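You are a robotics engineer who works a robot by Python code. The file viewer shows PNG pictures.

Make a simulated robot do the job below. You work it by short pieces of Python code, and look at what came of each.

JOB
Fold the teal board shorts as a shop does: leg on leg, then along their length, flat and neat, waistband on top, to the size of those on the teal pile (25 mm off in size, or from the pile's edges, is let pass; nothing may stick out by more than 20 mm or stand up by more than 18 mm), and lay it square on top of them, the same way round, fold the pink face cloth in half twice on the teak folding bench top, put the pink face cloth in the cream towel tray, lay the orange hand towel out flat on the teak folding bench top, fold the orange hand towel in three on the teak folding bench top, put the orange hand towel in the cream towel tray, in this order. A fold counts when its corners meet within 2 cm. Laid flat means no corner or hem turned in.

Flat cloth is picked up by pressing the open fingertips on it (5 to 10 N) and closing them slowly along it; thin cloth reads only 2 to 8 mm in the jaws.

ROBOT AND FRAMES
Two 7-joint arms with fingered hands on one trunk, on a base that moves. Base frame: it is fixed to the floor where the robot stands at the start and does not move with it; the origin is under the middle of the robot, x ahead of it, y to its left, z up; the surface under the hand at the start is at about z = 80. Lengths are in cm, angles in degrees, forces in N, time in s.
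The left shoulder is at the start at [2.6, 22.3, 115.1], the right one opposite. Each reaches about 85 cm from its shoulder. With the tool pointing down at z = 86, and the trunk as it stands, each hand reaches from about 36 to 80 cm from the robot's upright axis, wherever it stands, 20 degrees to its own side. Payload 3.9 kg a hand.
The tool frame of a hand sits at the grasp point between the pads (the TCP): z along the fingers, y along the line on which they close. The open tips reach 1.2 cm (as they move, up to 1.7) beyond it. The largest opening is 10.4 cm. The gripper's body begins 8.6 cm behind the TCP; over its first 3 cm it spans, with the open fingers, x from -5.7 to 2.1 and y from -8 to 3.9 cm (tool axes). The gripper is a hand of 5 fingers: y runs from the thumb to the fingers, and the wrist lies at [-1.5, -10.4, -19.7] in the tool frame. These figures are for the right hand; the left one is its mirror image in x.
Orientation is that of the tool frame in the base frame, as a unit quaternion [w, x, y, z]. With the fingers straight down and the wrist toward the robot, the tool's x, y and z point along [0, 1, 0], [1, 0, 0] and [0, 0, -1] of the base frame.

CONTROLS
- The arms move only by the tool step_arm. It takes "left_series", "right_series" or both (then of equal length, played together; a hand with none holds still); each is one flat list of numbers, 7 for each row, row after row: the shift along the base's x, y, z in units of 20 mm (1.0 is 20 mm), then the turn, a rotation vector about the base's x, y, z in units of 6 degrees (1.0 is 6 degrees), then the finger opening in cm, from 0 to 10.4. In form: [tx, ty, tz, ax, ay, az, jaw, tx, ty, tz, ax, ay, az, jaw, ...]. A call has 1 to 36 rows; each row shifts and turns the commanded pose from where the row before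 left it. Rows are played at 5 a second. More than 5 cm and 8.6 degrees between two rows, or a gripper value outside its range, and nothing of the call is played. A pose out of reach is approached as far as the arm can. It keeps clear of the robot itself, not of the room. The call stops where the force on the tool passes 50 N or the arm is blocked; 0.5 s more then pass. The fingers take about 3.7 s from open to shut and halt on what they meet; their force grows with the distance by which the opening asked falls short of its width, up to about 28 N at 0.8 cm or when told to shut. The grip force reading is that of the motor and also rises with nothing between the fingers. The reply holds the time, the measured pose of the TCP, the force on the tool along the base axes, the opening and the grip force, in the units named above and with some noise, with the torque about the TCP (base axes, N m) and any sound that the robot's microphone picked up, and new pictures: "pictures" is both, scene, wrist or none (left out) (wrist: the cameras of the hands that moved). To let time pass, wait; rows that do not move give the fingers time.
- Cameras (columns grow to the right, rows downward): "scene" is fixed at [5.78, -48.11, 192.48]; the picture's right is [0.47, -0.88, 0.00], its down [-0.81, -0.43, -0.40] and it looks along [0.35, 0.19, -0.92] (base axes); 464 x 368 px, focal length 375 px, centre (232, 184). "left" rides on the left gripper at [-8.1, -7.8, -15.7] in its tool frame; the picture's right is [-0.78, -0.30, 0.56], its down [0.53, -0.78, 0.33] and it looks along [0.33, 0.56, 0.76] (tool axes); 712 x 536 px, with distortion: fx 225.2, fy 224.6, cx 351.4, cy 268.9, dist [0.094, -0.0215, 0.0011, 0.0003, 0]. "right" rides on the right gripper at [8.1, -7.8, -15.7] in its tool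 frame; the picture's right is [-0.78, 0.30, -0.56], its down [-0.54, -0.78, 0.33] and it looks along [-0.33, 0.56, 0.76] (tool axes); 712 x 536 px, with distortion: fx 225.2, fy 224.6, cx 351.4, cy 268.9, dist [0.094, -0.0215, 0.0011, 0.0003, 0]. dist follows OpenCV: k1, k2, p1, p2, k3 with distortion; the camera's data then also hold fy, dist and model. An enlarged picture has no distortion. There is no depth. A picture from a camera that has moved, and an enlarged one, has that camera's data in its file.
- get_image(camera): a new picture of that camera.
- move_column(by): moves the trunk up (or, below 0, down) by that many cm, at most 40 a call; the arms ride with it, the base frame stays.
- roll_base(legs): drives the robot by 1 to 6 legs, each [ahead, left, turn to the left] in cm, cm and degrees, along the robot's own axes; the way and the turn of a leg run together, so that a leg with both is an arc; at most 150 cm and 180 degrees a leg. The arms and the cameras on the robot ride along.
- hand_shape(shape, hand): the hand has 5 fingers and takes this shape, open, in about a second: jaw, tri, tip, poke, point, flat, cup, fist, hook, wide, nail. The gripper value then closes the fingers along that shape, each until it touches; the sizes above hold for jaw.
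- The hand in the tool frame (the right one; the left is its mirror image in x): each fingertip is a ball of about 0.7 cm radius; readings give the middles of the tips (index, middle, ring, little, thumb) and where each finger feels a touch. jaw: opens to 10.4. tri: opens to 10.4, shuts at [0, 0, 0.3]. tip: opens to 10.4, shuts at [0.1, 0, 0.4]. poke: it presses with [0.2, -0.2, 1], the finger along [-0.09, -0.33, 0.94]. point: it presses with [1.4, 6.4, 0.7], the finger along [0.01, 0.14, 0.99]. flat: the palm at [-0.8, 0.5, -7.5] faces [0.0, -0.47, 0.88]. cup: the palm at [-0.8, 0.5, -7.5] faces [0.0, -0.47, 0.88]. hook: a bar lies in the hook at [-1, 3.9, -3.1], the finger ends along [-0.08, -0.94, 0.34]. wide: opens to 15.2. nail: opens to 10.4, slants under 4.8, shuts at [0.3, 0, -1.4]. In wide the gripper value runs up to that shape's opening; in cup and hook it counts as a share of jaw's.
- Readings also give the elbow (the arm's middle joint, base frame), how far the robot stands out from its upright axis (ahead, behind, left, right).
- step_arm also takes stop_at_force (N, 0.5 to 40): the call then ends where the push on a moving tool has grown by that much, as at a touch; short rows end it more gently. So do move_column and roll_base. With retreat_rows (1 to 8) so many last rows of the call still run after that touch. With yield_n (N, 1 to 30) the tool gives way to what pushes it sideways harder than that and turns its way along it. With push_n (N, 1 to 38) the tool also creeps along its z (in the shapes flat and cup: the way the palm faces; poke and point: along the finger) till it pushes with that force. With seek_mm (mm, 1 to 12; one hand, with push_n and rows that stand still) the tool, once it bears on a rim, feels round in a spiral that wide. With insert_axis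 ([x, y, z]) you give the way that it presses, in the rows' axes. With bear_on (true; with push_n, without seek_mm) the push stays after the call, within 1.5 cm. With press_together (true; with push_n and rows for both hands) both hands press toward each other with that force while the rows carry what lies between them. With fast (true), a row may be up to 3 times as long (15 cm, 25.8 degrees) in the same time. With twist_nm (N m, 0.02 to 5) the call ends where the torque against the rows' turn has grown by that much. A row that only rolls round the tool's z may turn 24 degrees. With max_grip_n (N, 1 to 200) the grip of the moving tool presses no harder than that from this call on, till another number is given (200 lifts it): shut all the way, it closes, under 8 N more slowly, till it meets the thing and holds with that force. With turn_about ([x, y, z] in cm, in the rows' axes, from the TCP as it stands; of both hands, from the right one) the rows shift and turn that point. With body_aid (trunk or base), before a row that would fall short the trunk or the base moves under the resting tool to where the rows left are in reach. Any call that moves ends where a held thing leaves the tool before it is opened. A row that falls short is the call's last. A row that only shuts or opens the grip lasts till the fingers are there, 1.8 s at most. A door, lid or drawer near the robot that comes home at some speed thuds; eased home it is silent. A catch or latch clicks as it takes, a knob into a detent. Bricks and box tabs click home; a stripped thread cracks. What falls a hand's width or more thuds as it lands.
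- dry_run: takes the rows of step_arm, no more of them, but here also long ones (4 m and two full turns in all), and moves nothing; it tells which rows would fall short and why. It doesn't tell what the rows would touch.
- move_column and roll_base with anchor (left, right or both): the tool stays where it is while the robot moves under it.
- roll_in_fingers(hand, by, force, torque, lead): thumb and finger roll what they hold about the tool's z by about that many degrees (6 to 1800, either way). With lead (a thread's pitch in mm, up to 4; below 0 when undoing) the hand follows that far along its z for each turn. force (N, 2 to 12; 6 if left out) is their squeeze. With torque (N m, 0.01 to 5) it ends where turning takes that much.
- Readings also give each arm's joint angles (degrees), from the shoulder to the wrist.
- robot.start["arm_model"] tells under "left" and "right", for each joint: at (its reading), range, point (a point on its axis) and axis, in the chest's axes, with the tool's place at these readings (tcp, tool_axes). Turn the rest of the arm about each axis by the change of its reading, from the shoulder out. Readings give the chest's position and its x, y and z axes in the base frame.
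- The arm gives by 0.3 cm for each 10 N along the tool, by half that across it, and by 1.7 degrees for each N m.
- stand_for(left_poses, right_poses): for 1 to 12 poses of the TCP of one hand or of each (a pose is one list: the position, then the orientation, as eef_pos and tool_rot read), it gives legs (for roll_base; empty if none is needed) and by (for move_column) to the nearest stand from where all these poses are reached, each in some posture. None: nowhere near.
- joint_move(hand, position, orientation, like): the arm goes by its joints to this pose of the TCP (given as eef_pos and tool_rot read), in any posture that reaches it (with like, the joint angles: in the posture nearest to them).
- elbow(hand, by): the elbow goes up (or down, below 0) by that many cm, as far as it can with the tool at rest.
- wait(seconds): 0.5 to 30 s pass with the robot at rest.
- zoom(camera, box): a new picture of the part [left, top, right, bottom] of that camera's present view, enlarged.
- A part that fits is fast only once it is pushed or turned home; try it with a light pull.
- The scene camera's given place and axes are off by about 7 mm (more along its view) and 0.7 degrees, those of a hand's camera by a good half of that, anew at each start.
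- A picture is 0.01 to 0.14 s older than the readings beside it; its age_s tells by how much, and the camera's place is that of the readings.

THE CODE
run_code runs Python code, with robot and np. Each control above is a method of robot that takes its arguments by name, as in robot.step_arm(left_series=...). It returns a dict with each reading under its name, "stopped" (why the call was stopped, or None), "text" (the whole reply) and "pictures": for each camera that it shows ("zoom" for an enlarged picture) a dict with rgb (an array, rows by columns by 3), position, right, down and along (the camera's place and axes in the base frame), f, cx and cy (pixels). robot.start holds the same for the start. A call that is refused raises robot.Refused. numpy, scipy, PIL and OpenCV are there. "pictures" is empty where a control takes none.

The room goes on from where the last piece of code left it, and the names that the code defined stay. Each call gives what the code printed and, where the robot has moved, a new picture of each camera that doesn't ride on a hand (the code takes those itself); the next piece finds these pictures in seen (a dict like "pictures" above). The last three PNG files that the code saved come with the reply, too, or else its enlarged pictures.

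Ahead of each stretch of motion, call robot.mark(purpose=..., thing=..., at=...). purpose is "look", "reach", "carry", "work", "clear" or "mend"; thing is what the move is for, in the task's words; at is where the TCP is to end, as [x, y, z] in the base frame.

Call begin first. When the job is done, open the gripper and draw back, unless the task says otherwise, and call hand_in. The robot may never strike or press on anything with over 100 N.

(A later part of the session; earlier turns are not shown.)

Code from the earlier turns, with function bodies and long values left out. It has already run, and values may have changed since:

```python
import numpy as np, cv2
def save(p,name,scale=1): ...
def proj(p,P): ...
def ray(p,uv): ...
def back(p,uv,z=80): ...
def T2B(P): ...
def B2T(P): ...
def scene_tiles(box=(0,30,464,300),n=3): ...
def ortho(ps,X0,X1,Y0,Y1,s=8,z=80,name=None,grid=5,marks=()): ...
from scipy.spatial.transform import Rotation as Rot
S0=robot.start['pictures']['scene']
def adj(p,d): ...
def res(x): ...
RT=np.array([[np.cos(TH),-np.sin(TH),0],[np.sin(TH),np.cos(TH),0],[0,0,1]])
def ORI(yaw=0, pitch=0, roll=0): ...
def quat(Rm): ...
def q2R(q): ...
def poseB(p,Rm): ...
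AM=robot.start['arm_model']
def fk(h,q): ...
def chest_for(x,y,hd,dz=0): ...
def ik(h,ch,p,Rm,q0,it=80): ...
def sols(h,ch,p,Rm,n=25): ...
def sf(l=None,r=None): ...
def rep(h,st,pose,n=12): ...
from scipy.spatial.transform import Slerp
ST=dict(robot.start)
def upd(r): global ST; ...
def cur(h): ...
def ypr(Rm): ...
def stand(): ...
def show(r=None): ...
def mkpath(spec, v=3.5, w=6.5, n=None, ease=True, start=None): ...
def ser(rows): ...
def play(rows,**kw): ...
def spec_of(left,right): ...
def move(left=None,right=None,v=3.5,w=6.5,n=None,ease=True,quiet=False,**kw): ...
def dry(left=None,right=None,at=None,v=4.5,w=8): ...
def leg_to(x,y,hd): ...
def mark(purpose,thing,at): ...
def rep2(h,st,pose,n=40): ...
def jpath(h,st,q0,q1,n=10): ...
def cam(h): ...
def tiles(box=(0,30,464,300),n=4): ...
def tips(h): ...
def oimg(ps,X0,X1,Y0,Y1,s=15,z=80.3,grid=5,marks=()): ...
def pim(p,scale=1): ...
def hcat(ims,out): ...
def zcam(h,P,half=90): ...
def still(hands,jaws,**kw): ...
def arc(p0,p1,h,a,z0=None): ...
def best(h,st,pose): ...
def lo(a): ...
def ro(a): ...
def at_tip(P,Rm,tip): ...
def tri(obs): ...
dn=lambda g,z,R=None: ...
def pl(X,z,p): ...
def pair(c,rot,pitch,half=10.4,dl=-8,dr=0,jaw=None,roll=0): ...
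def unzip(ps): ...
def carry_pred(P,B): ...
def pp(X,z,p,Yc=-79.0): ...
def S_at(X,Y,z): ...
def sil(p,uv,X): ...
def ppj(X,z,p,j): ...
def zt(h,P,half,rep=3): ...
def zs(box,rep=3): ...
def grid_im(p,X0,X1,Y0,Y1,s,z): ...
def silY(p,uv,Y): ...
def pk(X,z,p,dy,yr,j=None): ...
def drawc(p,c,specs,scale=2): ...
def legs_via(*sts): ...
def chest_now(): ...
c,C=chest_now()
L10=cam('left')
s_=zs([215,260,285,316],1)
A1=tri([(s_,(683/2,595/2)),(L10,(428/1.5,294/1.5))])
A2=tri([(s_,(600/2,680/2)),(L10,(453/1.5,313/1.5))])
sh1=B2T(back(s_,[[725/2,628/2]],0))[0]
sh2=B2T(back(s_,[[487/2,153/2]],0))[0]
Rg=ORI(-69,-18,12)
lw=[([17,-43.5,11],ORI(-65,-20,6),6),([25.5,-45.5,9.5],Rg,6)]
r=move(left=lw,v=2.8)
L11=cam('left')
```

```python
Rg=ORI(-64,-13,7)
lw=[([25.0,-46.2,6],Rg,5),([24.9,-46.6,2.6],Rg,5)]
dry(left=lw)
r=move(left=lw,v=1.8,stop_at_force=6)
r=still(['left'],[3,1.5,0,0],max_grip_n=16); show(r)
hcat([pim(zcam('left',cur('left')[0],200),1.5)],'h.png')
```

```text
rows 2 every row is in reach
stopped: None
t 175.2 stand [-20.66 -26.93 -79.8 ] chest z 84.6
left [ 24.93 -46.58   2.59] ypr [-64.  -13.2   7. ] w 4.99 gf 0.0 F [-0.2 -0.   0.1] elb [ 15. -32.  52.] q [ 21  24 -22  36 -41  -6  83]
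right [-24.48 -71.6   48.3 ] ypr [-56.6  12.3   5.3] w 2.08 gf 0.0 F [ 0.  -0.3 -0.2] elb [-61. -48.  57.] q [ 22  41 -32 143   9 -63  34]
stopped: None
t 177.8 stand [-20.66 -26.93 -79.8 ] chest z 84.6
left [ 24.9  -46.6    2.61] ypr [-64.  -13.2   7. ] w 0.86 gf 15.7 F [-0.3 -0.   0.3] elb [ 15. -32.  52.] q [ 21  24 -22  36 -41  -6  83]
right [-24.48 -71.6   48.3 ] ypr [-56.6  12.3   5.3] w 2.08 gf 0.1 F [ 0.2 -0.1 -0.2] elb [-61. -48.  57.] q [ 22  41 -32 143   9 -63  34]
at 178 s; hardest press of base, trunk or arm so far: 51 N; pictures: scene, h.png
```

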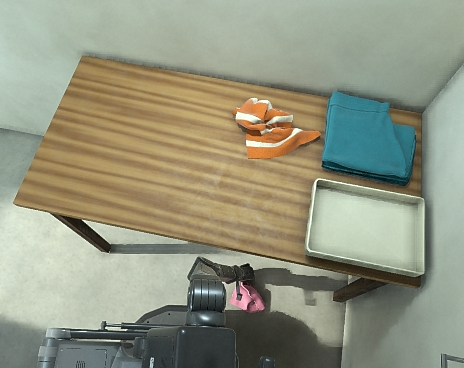

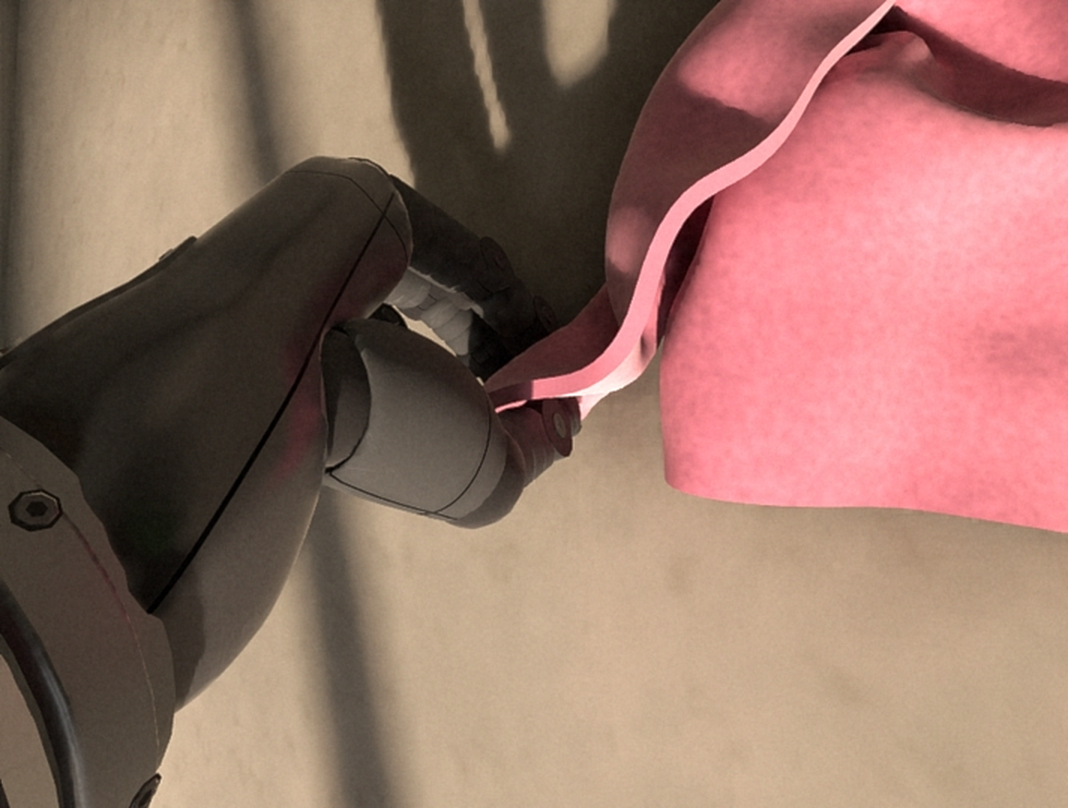

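```python
r=move(left=[([20,-50,10],ORI(-66,-14,5)),([15,-53,16],ORI(-70,-15,2))],v=2.5)
r=upd(robot.roll_base(legs=[leg_to(-36,-24,-79.8)])); show(r)
r=upd(robot.move_column(by=27)); show(r); print(ST['trunk travel left (down, up)'])
hcat([pim(cam('left')),pim(cam('right'))],'h.png')
```

```text
stopped: None
t 180.0 stand [-20.66 -26.93 -79.8 ] chest z 84.56
left [ 14.95 -53.03  16.04] ypr [-70.  -14.9   2. ] w 0.1 gf 15.9 F [-0.1 -0.1 -0.5] elb [ 25. -30.  59.] q [ 17  47 -48  92  -6 -40  75]
right [-24.47 -71.61  48.31] ypr [-56.6  12.3   5.3] w 2.08 gf 0.0 F [ 0.3 -0.3 -0.4] elb [-61. -48.  57.] q [ 22  41 -32 143   9 -63  34]
stopped: None
t 181.8 stand [-36.12 -23.66 -79.7 ] chest z 84.56
left [ -0.41 -50.1   16.03] ypr [-69.9 -14.8   1.9] w 0.1 gf 15.9 F [ 0.  -0.3 -0.1] elb [ 10. -27.  59.] q [ 17  47 -48  91  -6 -40  75]
right [-39.85 -68.66  48.32] ypr [-56.6  12.3   5.3] w 2.08 gf 0.1 F [ 0.2 -0.7  0.2] elb [-76. -45.  57.] q [ 22  41 -32 143   9 -63  34]
stopped: None
t 185.7 stand [-36.13 -23.66 -79.7 ] chest z 115.57
left [ -0.44 -50.08  43.  ] ypr [-70.1 -14.7   1.7] w 0.1 gf 16.5 F [-0.1 -0.2 -0.6] elb [ -1. -23.  85.] q [  4  25 -32  59   9 -32  38]
right [-39.82 -68.57  75.23] ypr [-56.6  12.5   5.2] w 2.08 gf 0.0 F [-0.  -0.4  0.1] elb [-73. -39.  88.] q [ 11  33 -33 115  20 -53  22]
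[-27.0, 12.1]
at 186 s; hardest press of base, trunk or arm so far: 51 N; pictures: scene, h.png
```

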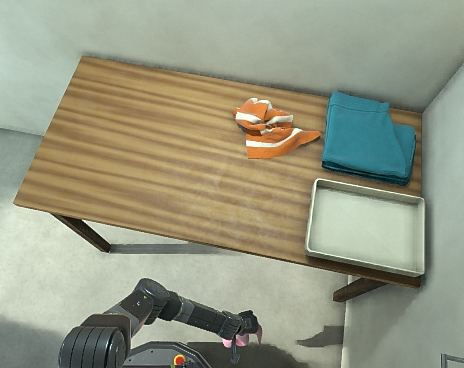

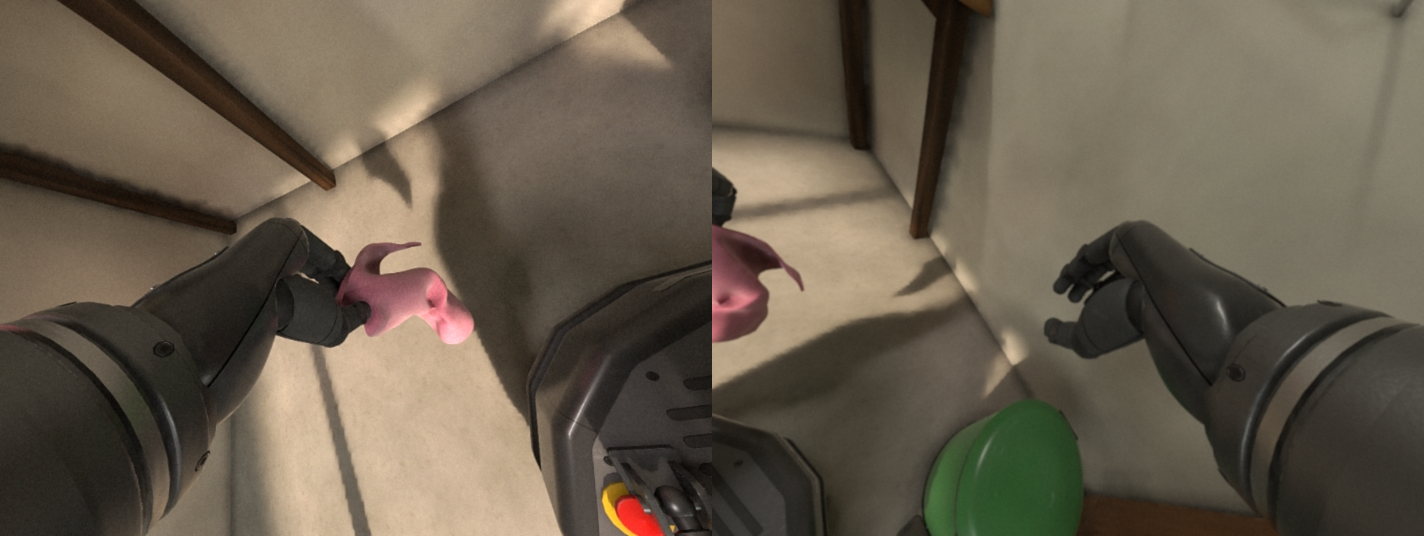

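```python
lw=[([-8,-64,70],ORI(-78,8)),([-14,-72,98],ORI(-85,30)),([-16,-74,117],ORI(-88,40))]
rw=[([-42,-69,80],ORI(-55,18),4),([-45,-70,90],ORI(-50,28),4),([-47,-71,100],ORI(-45,38),4)]
dry(left=lw,right=rw)
r=move(left=lw,right=rw,v=3.3)
hcat([pim(cam('left')),pim(cam('right'))],'h.png')
```

```text
rows 18 every row is in reach
stopped: None
t 195.9 stand [-36.13 -23.66 -79.7 ] chest z 115.54
left [-15.87 -74.05 117.03] ypr [-87.7  40.    0.1] w 0.06 gf 15.9 F [ 0.5  0.1 -0.7] elb [ -2. -48.  99.] q [ 59  15 -24 126  11 -97  28]
right [-47.08 -71.03 100.08] ypr [-45.1  37.9   0.2] w 3.74 gf 0.0 F [ 0.  -0.3 -0.1] elb [-86. -40. 101.] q [ 13  64 -12 134  50 -34  20]
at 196 s; hardest press of base, trunk or arm so far: 51 N; pictures: scene, h.png
```

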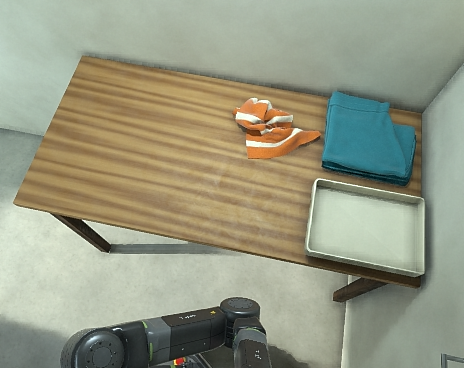

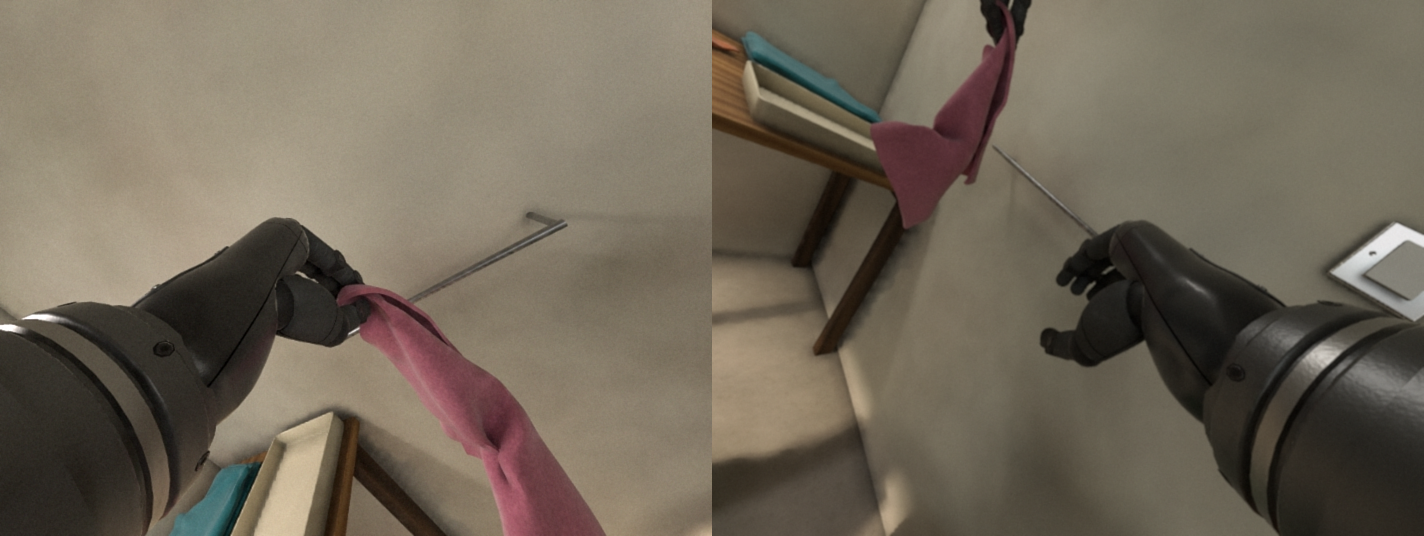

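```python
r=upd(robot.roll_base(legs=[leg_to(-10,-8,0)])); show(r)
P=cur('left')[0]-[0,0,16]
u=proj(S0,T2B(P)); 
sz=zs([int(max(0,u[0]-45)),int(u[1]-36),int(max(0,u[0]-45)+90),int(u[1]+36)],1)
hcat([pim(zcam('left',P,220)),pim(zcam('right',P,150))],'h.png'); save(sz,'z.png',2)
```

```text
stopped: None
t 202.8 stand [-9.72 -8.64 -1.8 ] chest z 115.54
left [ 43.44   1.09 117.02] ypr [-9.4 40.   0.1] w 0.06 gf 16.9 F [ 0.1 -0.1 -0.6] elb [21. 20. 99.] q [ 59  15 -24 126  11 -97  28]
right [ 34.16 -28.82 100.03] ypr [33.2 38.   0.2] w 3.74 gf 0.0 F [ 0.4 -0.3  0.4] elb [ -4. -60. 101.] q [ 13  64 -12 134  50 -34  20]
at 204 s; hardest press of base, trunk or arm so far: 51 N; pictures: scene, h.png, z.png
```

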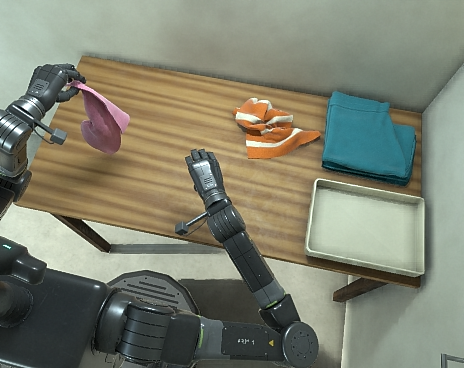

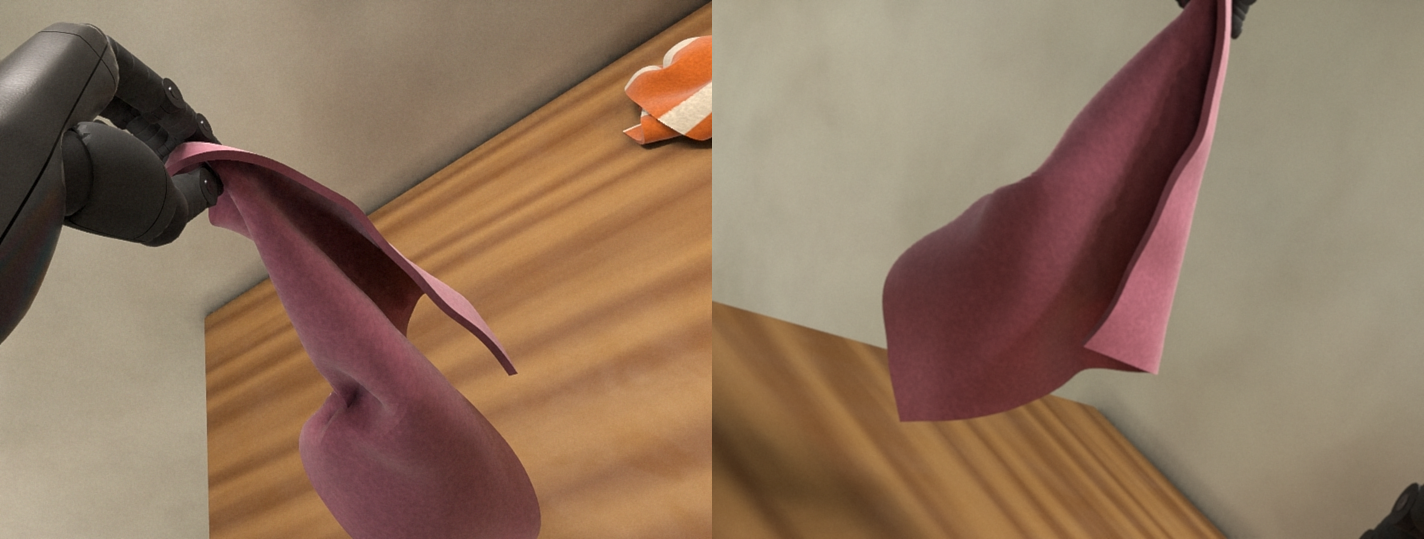

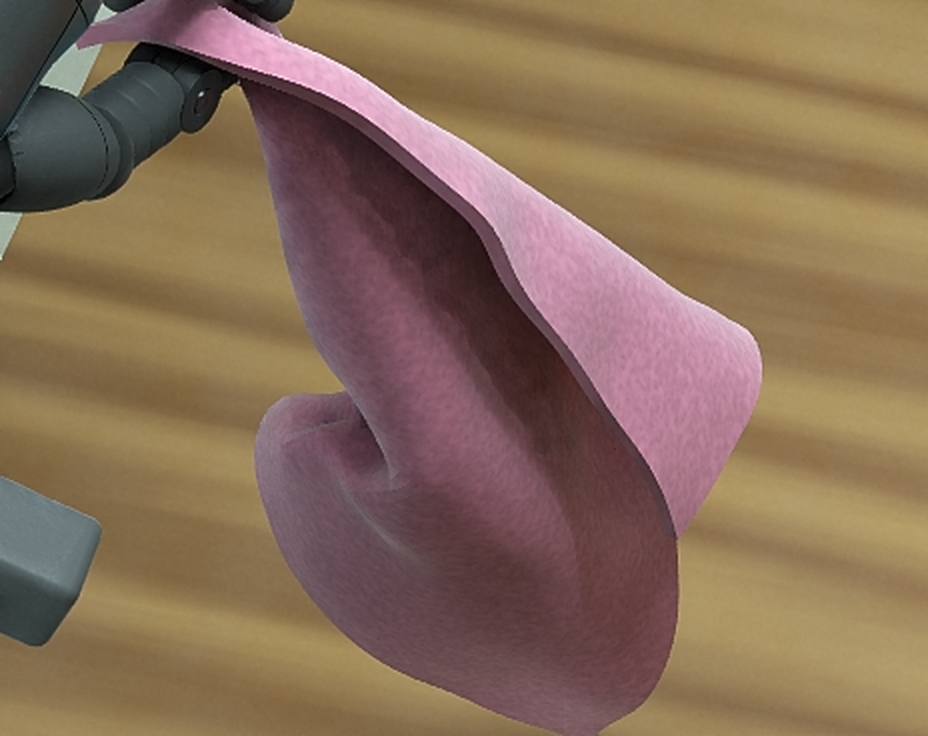

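```python
al=zcam('left',P,220); ar=zcam('right',P,150)
print('corner',tri([(sz,(677/2,538/2)),(al,(514,374)),(ar,(375,347))]))
print('edge kink',tri([(sz,(487/2,222/2)),(ar,(487,143))]))
print('edge low',tri([(sz,(650/2,472/2)),(al,(480,325)),(ar,(410,298))]))
print('fold pt',tri([(sz,(758/2,345/2)),(ar,(446,374))]))
print('bottom',tri([(sz,(590/2,735/2)),(ar,(188,421))]))
print('kink',tri([(sz,(385/2,455/2)),(al,(352,397))]))
print('held corner',B2T(back(sz,[[39,23]],117)))
```

```text
corner (array([41.79, -5.78, 98.98]), [11.0, 9.5, 4.8])
edge kink (array([ 43.01,  -4.11, 111.17]), [2.7, 3.2])
edge low (array([ 42.03,  -5.88, 102.33]), [12.1, 12.2, 4.3])
fold pt (array([47.59, -6.44, 99.41]), [9.8, 9.5])
bottom (array([38.49, -1.76, 90.1 ]), [11.9, 16.7])
kink (array([ 41.95,   1.87, 101.49]), [15.8, 19.2])
held corner [[ 42.33   3.99 117.  ]]
at 207 s; hardest press of base, trunk or arm so far: 51 N; pictures: 626_zoom.png, 628_zoom.png
```

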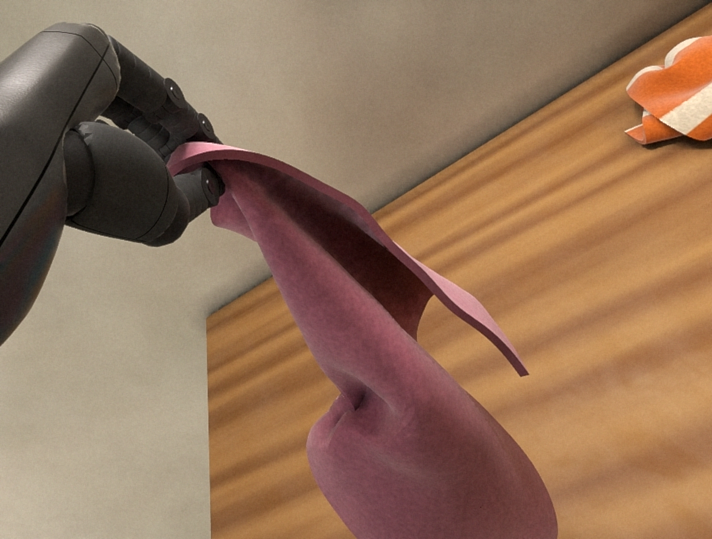

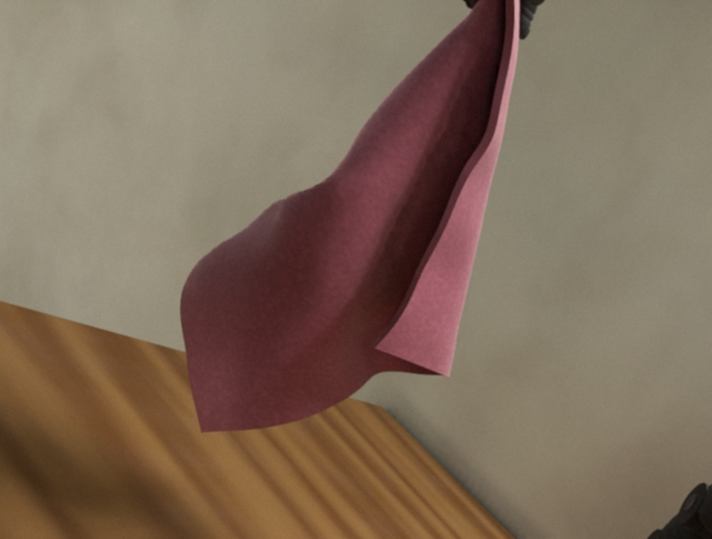

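```python
sz=zs([int(max(0,u[0]-45)),int(u[1]-36),int(max(0,u[0]-45)+90),int(u[1]+36)],1); al=zcam('left',P,220); ar=zcam('right',P,150)
hcat([pim(al),pim(ar),pim(sz)],'h.png')
c=stand()
for o in[(-65,0,75),(-55,0,75),(-50,0,65),(-65,0,60)]:
    print(o,best('right',(*c,0),([43.5,-6,101],ORI(*o))))
Rg=ORI(-60,0,72); zz=Rg[:,2]
G=np.array([43.6,-6,101.2])
dry(right=[([34,-20,101],ORI(-10,25,35)),(G-7*zz,Rg),(G,Rg)])
```

```text
(-65, 0, 75) (np.float64(17.41288743837808), array([ 44.73,   2.18, -63.29, 107.98, -36.61, -97.59, 142.45]), array([ 14.99, -31.1 ,  91.14]))
(-55, 0, 75) (np.float64(27.984524589082014), array([ 42.25,   7.51, -59.71, 113.29, -30.21, -87.02, 138.36]), array([ 13.86, -34.17,  90.35]))
(-50, 0, 65) (np.float64(25.220823989770054), array([ 43.08,   6.  , -53.55, 114.93, -19.46, -89.78, 124.07]), array([ 14.4 , -33.44,  90.74]))
(-65, 0, 60) (np.float64(12.46210601707186), array([ 37.84, -10.54, -47.91, 106.7 , -39.29, -99.49, 116.06]), array([ 12.04, -24.1 ,  89.58]))
rows 16 every row is in reach
at 207 s; hardest press of base, trunk or arm so far: 51 N; pictures: scene, h.png
```

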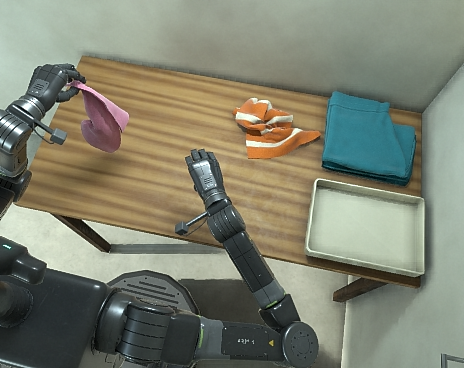

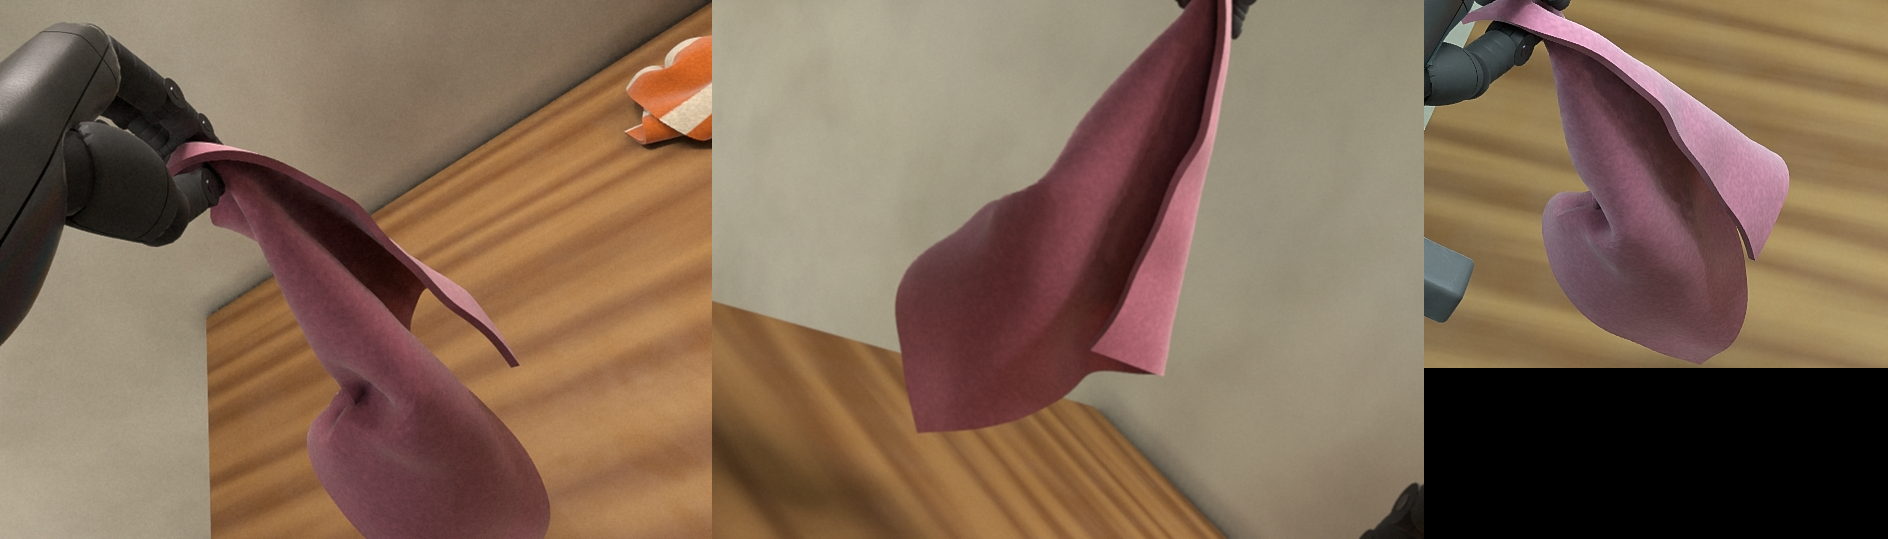

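```python
mark('mend','pink face cloth',G)
r=move(right=[([34,-20,101],ORI(-10,25,35),4),(G-6.5*zz,Rg,4)],w=7.5)
def sbox(P,half=45):
    u=proj(S0,T2B(P)); x0=int(np.clip(u[0]-half,0,464-2*half)); y0=int(np.clip(u[1]-half*.793,0,368-2*half*.793)); return zs([x0,y0,x0+2*half,int(y0+2*half*.793)],1)
sz=sbox([43,-4,102],40); al=zcam('left',[43,-4,102],150); ar=zcam('right',[43,-5,101],130)
hcat([pim(al),pim(ar),pim(sz)],'h.png')
```

```text
stopped: None
t 211.5 stand [-9.72 -8.64 -1.8 ] chest z 115.53
left [ 43.51   1.35 116.97] ypr [-9.3 40.  -0.1] w 0.06 gf 16.1 F [-0.5 -0.2 -0.6] elb [21. 20. 99.] q [ 59  15 -24 126  11 -97  28]
right [ 38.27  -9.13 103.26] ypr [-59.7   0.2  72. ] w 3.74 gf 0.1 F [ 0.8 -0.   0.2] elb [  7. -29.  86.] q [ 28  -2 -50 125 -42 -91 118]
at 212 s; hardest press of base, trunk or arm so far: 51 N; pictures: scene, h.png
```

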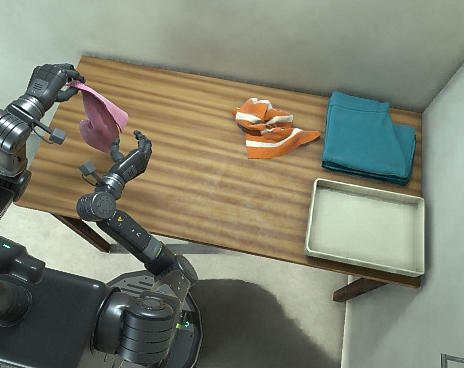

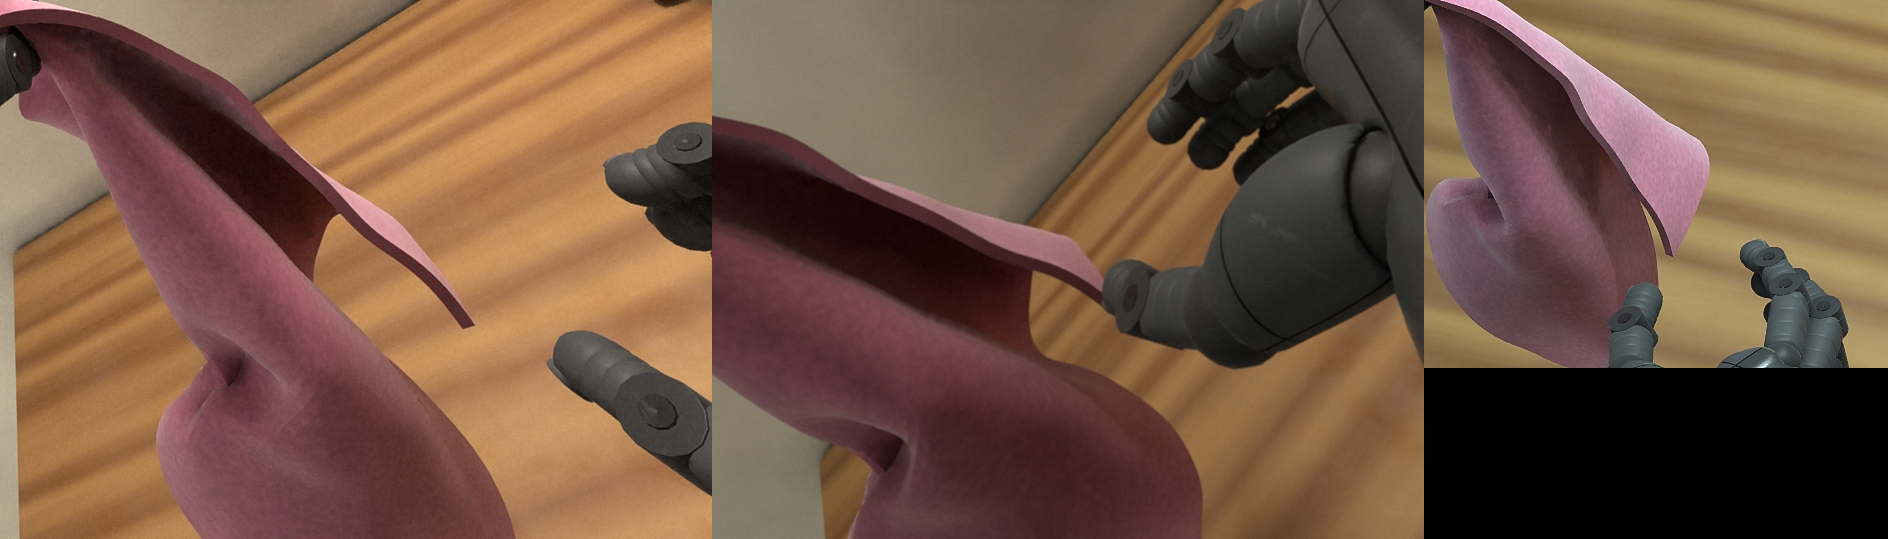

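```python
C1=tri([(sz,(1671-1424,256)),(al,(470,326))]); print('corner',C1)
print('thumb',tri([(sz,(1647-1424,297)),(al,(580,358)),(ar,(1128-712,284))]),tips('right')[[4,0]])
print('fold',tri([(sz,(1708-1424,150)),(al,(388,214)),(ar,(1072-712,238))]))
print('edge',tri([(al,(372,238)),(ar,(980-712,245))]), proj(ar,T2B(C1[0])))
```

```text
corner (array([42.04, -5.61, 99.04]), [1.3, 2.5])
thumb (array([ 37.72,  -6.96, 102.92]), [3.1, 8.8, 0.9]) [[ 37.07  -6.62 103.17]
 [ 40.07 -11.19 103.8 ]]
fold (array([48.03, -5.79, 98.48]), [13.7, 11.0, 7.1])
edge (array([ 41.7 ,  -4.68, 105.13]), [0.3, 0.3]) [401.55 301.03]
at 212 s; hardest press of base, trunk or arm so far: 51 N; pictures: none, as the robot has not moved
```

```python
r=upd(robot.elbow(hand='right',by=5))
r=move(right=[([40,-6.0,102.3],Rg,3),([43.8,-5.7,101.7],Rg,3)],v=1.5,quiet=True)
r=still(['right'],[1.5,0,0],max_grip_n=16); show(r)
sz=sbox([43,-4,102],40); al=zcam('left',[43,-4,102],150); ar=zcam('right',[43,-5,101],130)
hcat([pim(al),pim(ar),pim(sz)],'h.png')
```

```text
stopped: None
t 217.4 stand [-9.72 -8.64 -1.8 ] chest z 115.51
left [ 43.53   1.36 116.96] ypr [-9.3 40.  -0.1] w 0.06 gf 15.9 F [ 0.   0.1 -1. ] elb [21. 20. 99.] q [ 59  15 -24 126  11 -97  28]
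right [ 43.79  -5.58 101.69] ypr [-60.1  -0.2  72. ] w 0.0 gf 16.2 F [ 0.6 -0.1  0.2] elb [ 15. -32.  92.] q [ 46   3 -61 110 -30 -95 138]
at 218 s; hardest press of base, trunk or arm so far: 51 N; pictures: scene, h.png
```

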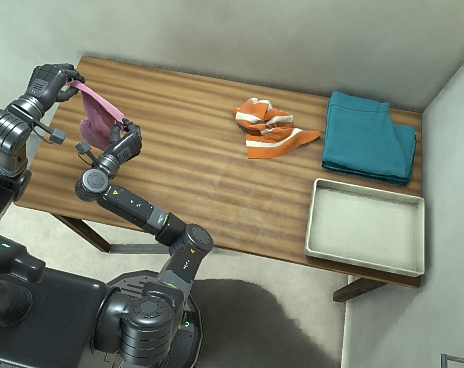

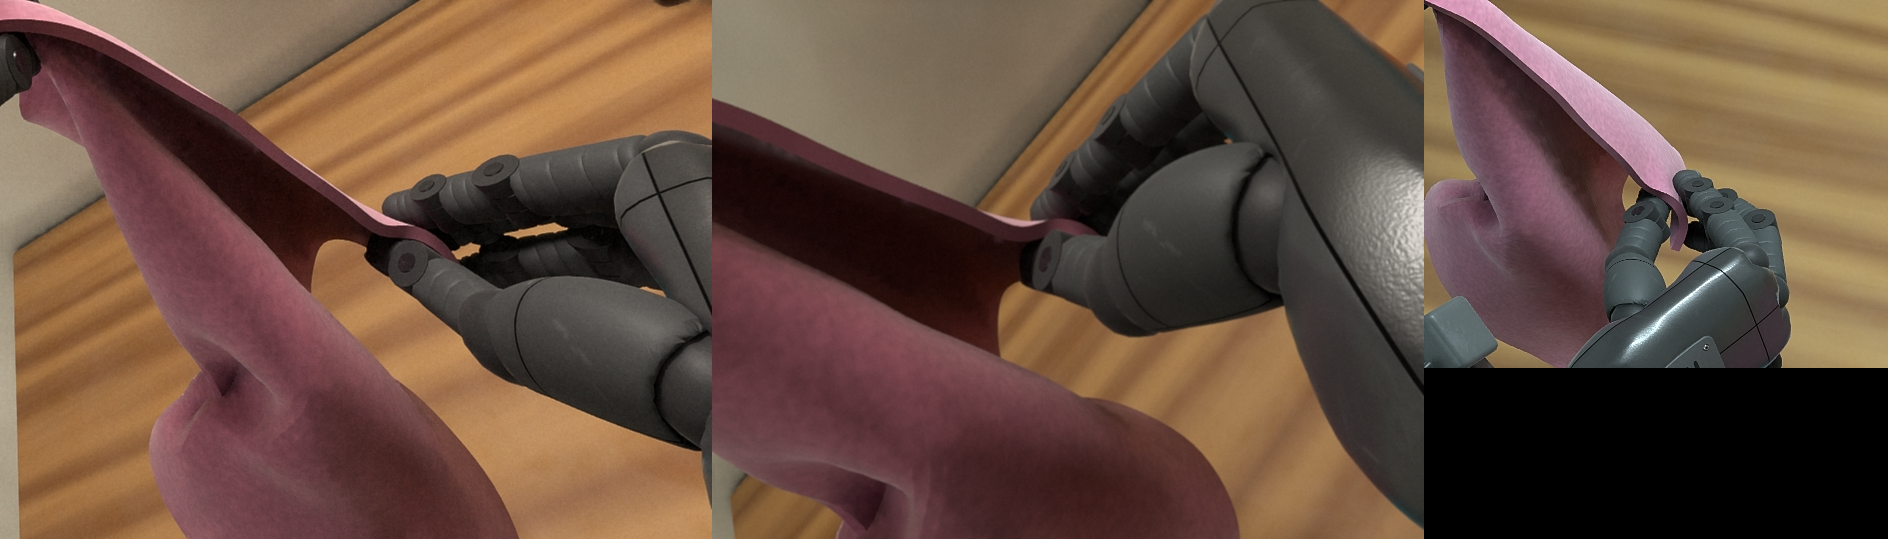

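```python
def rel(pl,ang,d): a=np.radians(ang); return np.array(pl)+[0,-d*np.cos(a),-d*np.sin(a)]
l1=[46,1,115.5];l2=[48,1,114];l3=[50,1,112]
lw=[(l1,ORI(-10,37)),(l2,ORI(-11,33)),(l3,ORI(-12,30))]
sl=Slerp([0,1],Rot.from_matrix([Rg,ORI(10,30)]))
rw=[(rel(l1,45,17.3),sl(.3).as_matrix()),(rel(l2,22,18),sl(.65).as_matrix()),(rel(l3,0,18.4),sl(1).as_matrix())]
dry(left=lw,right=rw)
r=move(left=lw,right=rw,v=2.5,w=6)
Pm=[50,-8,101]
hcat([pim(cam('left')),pim(cam('right'))],'h.png'); save(sbox(Pm,55),'z.png',2)
```

```text
rows 11 every row is in reach
stopped: None
t 223.6 stand [-9.72 -8.64 -1.8 ] chest z 115.48
left [ 49.84   0.7  112.06] ypr [-12.3  30.1   0.4] w 0.06 gf 16.3 F [ 0.  -0.3 -0.5] elb [21. 20. 99.] q [ 59  14 -24 110  16 -90  23]
right [ 50.04 -17.41 112.02] ypr [10.  29.9  0.2] w 0.0 gf 16.0 F [ 0.2 -0.1  0.1] elb [ 20. -48. 112.] q [ 84  32 -62 106  33 -75  55]
at 224 s; hardest press of base, trunk or arm so far: 51 N; pictures: scene, h.png, z.png
```

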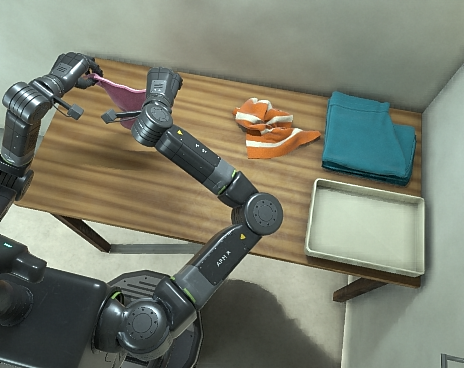

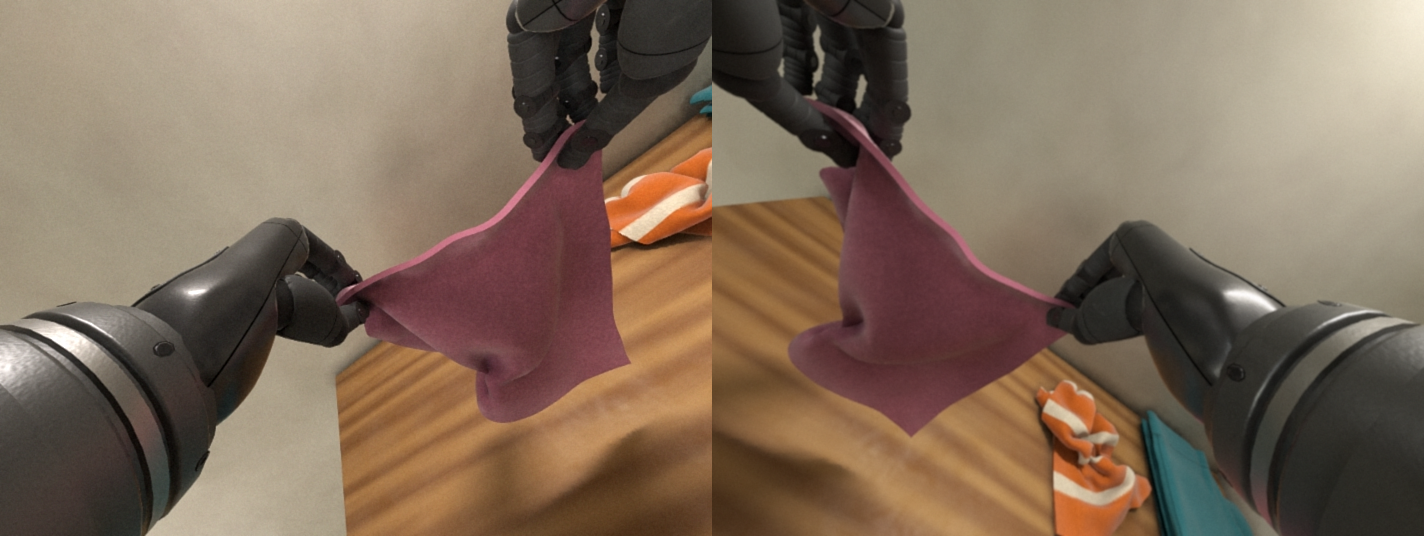

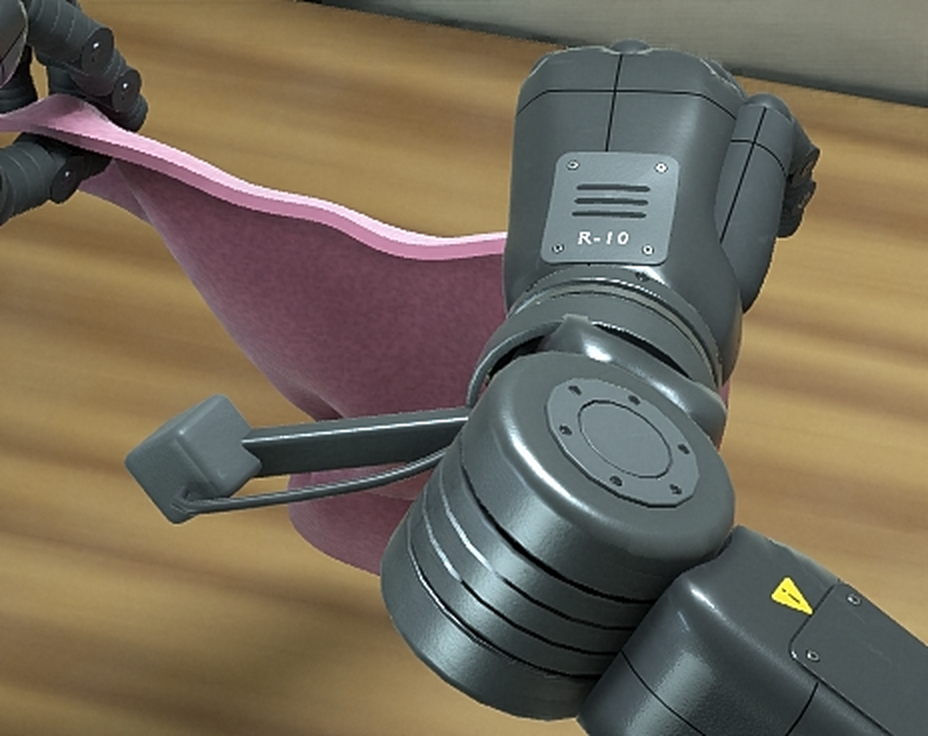

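```python
hcat([pim(zt('left',[50,-2,105],100,2)),pim(zt('right',[50,-1,104],110,2))],'h.png')
```

```text
at 224 s; hardest press of base, trunk or arm so far: 51 N; pictures: h.png
```

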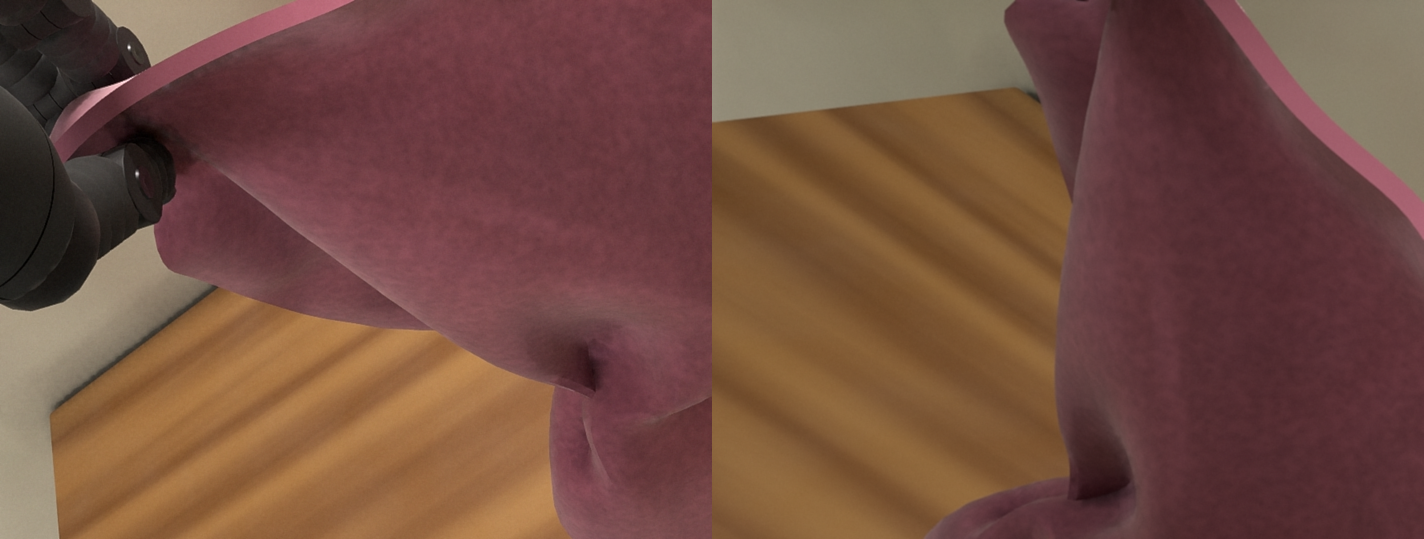

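```python
def pq(X,z,p,j=None): return ([X,0,z],ORI(-12,p),j),([X,-18.8,z],ORI(10,p),j)
ps=[pq(61,106,22),pq(61,102,22),pq(57,99,24),pq(50,91,28),pq(43.5,84.5,32)]
dry(**unzip(ps))
r=move(**unzip(ps),v=2.4)
tl=tiles((80,50,260,220),n=5)
hcat([oimg(tl,30,75,-30,12,s=16,z=80.5),pim(cam('right'))],'o.png')
hcat([pim(zcam('left',[52,-5,81],170)),pim(zcam('right',[52,-5,81],150))],'h.png')
```

```text
rows 13 every row is in reach
stopped: None
t 228.8 stand [-9.72 -8.64 -1.8 ] chest z 115.53
left [43.52  0.08 84.42] ypr [-11.8  31.6  -0.1] w 0.06 gf 15.8 F [ 0.2 -0.3 -0.2] elb [ 4. 25. 86.] q [ 19  23 -34 114  -9 -53  38]
right [ 43.37 -18.8   84.55] ypr [10.  32.2 -0.1] w 0.0 gf 15.9 F [0.7 0.3 0.3] elb [ 10. -50.  96.] q [ 45  38 -70 112 -12 -59  74]
at 229 s; hardest press of base, trunk or arm so far: 51 N; pictures: scene, o.png, h.png
```

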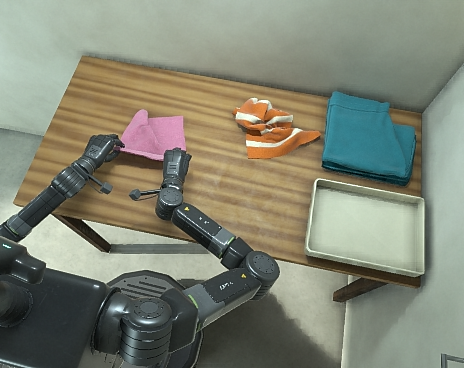

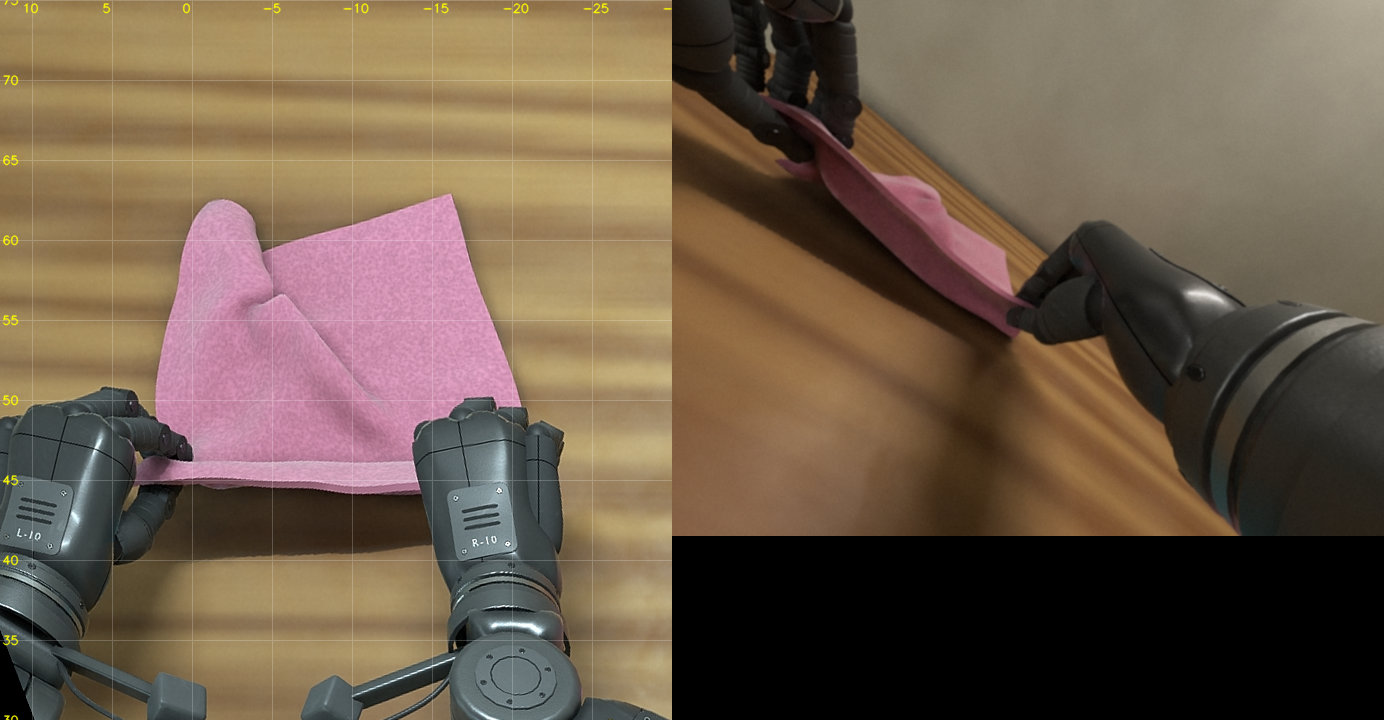

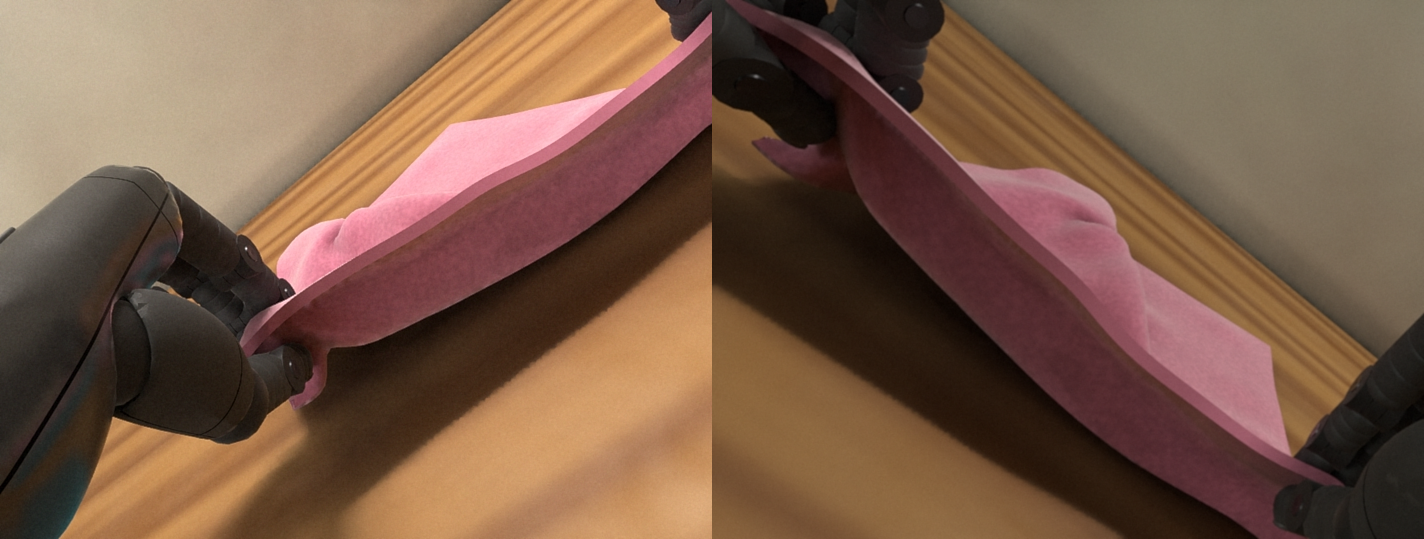

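```python
r=move(**unzip([pq(41,82.3,36)]),n=4,quiet=True)
r=move(**unzip([pq(40.3,82.6,36,2.0),pq(38.5,85,30,3),pq(42,90,20,4)]),v=1.6,quiet=True)
r=move(left=[([56,3,90],ORI(-25,8),4)],right=[([55,-15,89],ORI(20,8),4)],v=3)
sz=zs([118,95,178,143],2)
hcat([pim(zt('left',[56,-4,81],110,2)),pim(zt('right',[56,-4,81],110,2))],'h.png'); save(sz,'z.png',2)
```

```text
stopped: None
t 234.8 stand [-9.72 -8.64 -1.8 ] chest z 115.51
left [55.95  3.07 90.05] ypr [-24.6   7.9   0.1] w 4.0 gf 0.0 F [-0.1 -0.4 -0.5] elb [19. 22. 97.] q [ 54  18 -31  78  36 -70   4]
right [ 55.02 -14.94  89.07] ypr [20.   7.9  0.2] w 4.06 gf 0.0 F [0.7 0.1 0.1] elb [ 21. -42. 104.] q [ 72  21 -69  75  44 -58  33]
at 235 s; hardest press of base, trunk or arm so far: 51 N; pictures: scene, h.png, z.png
```

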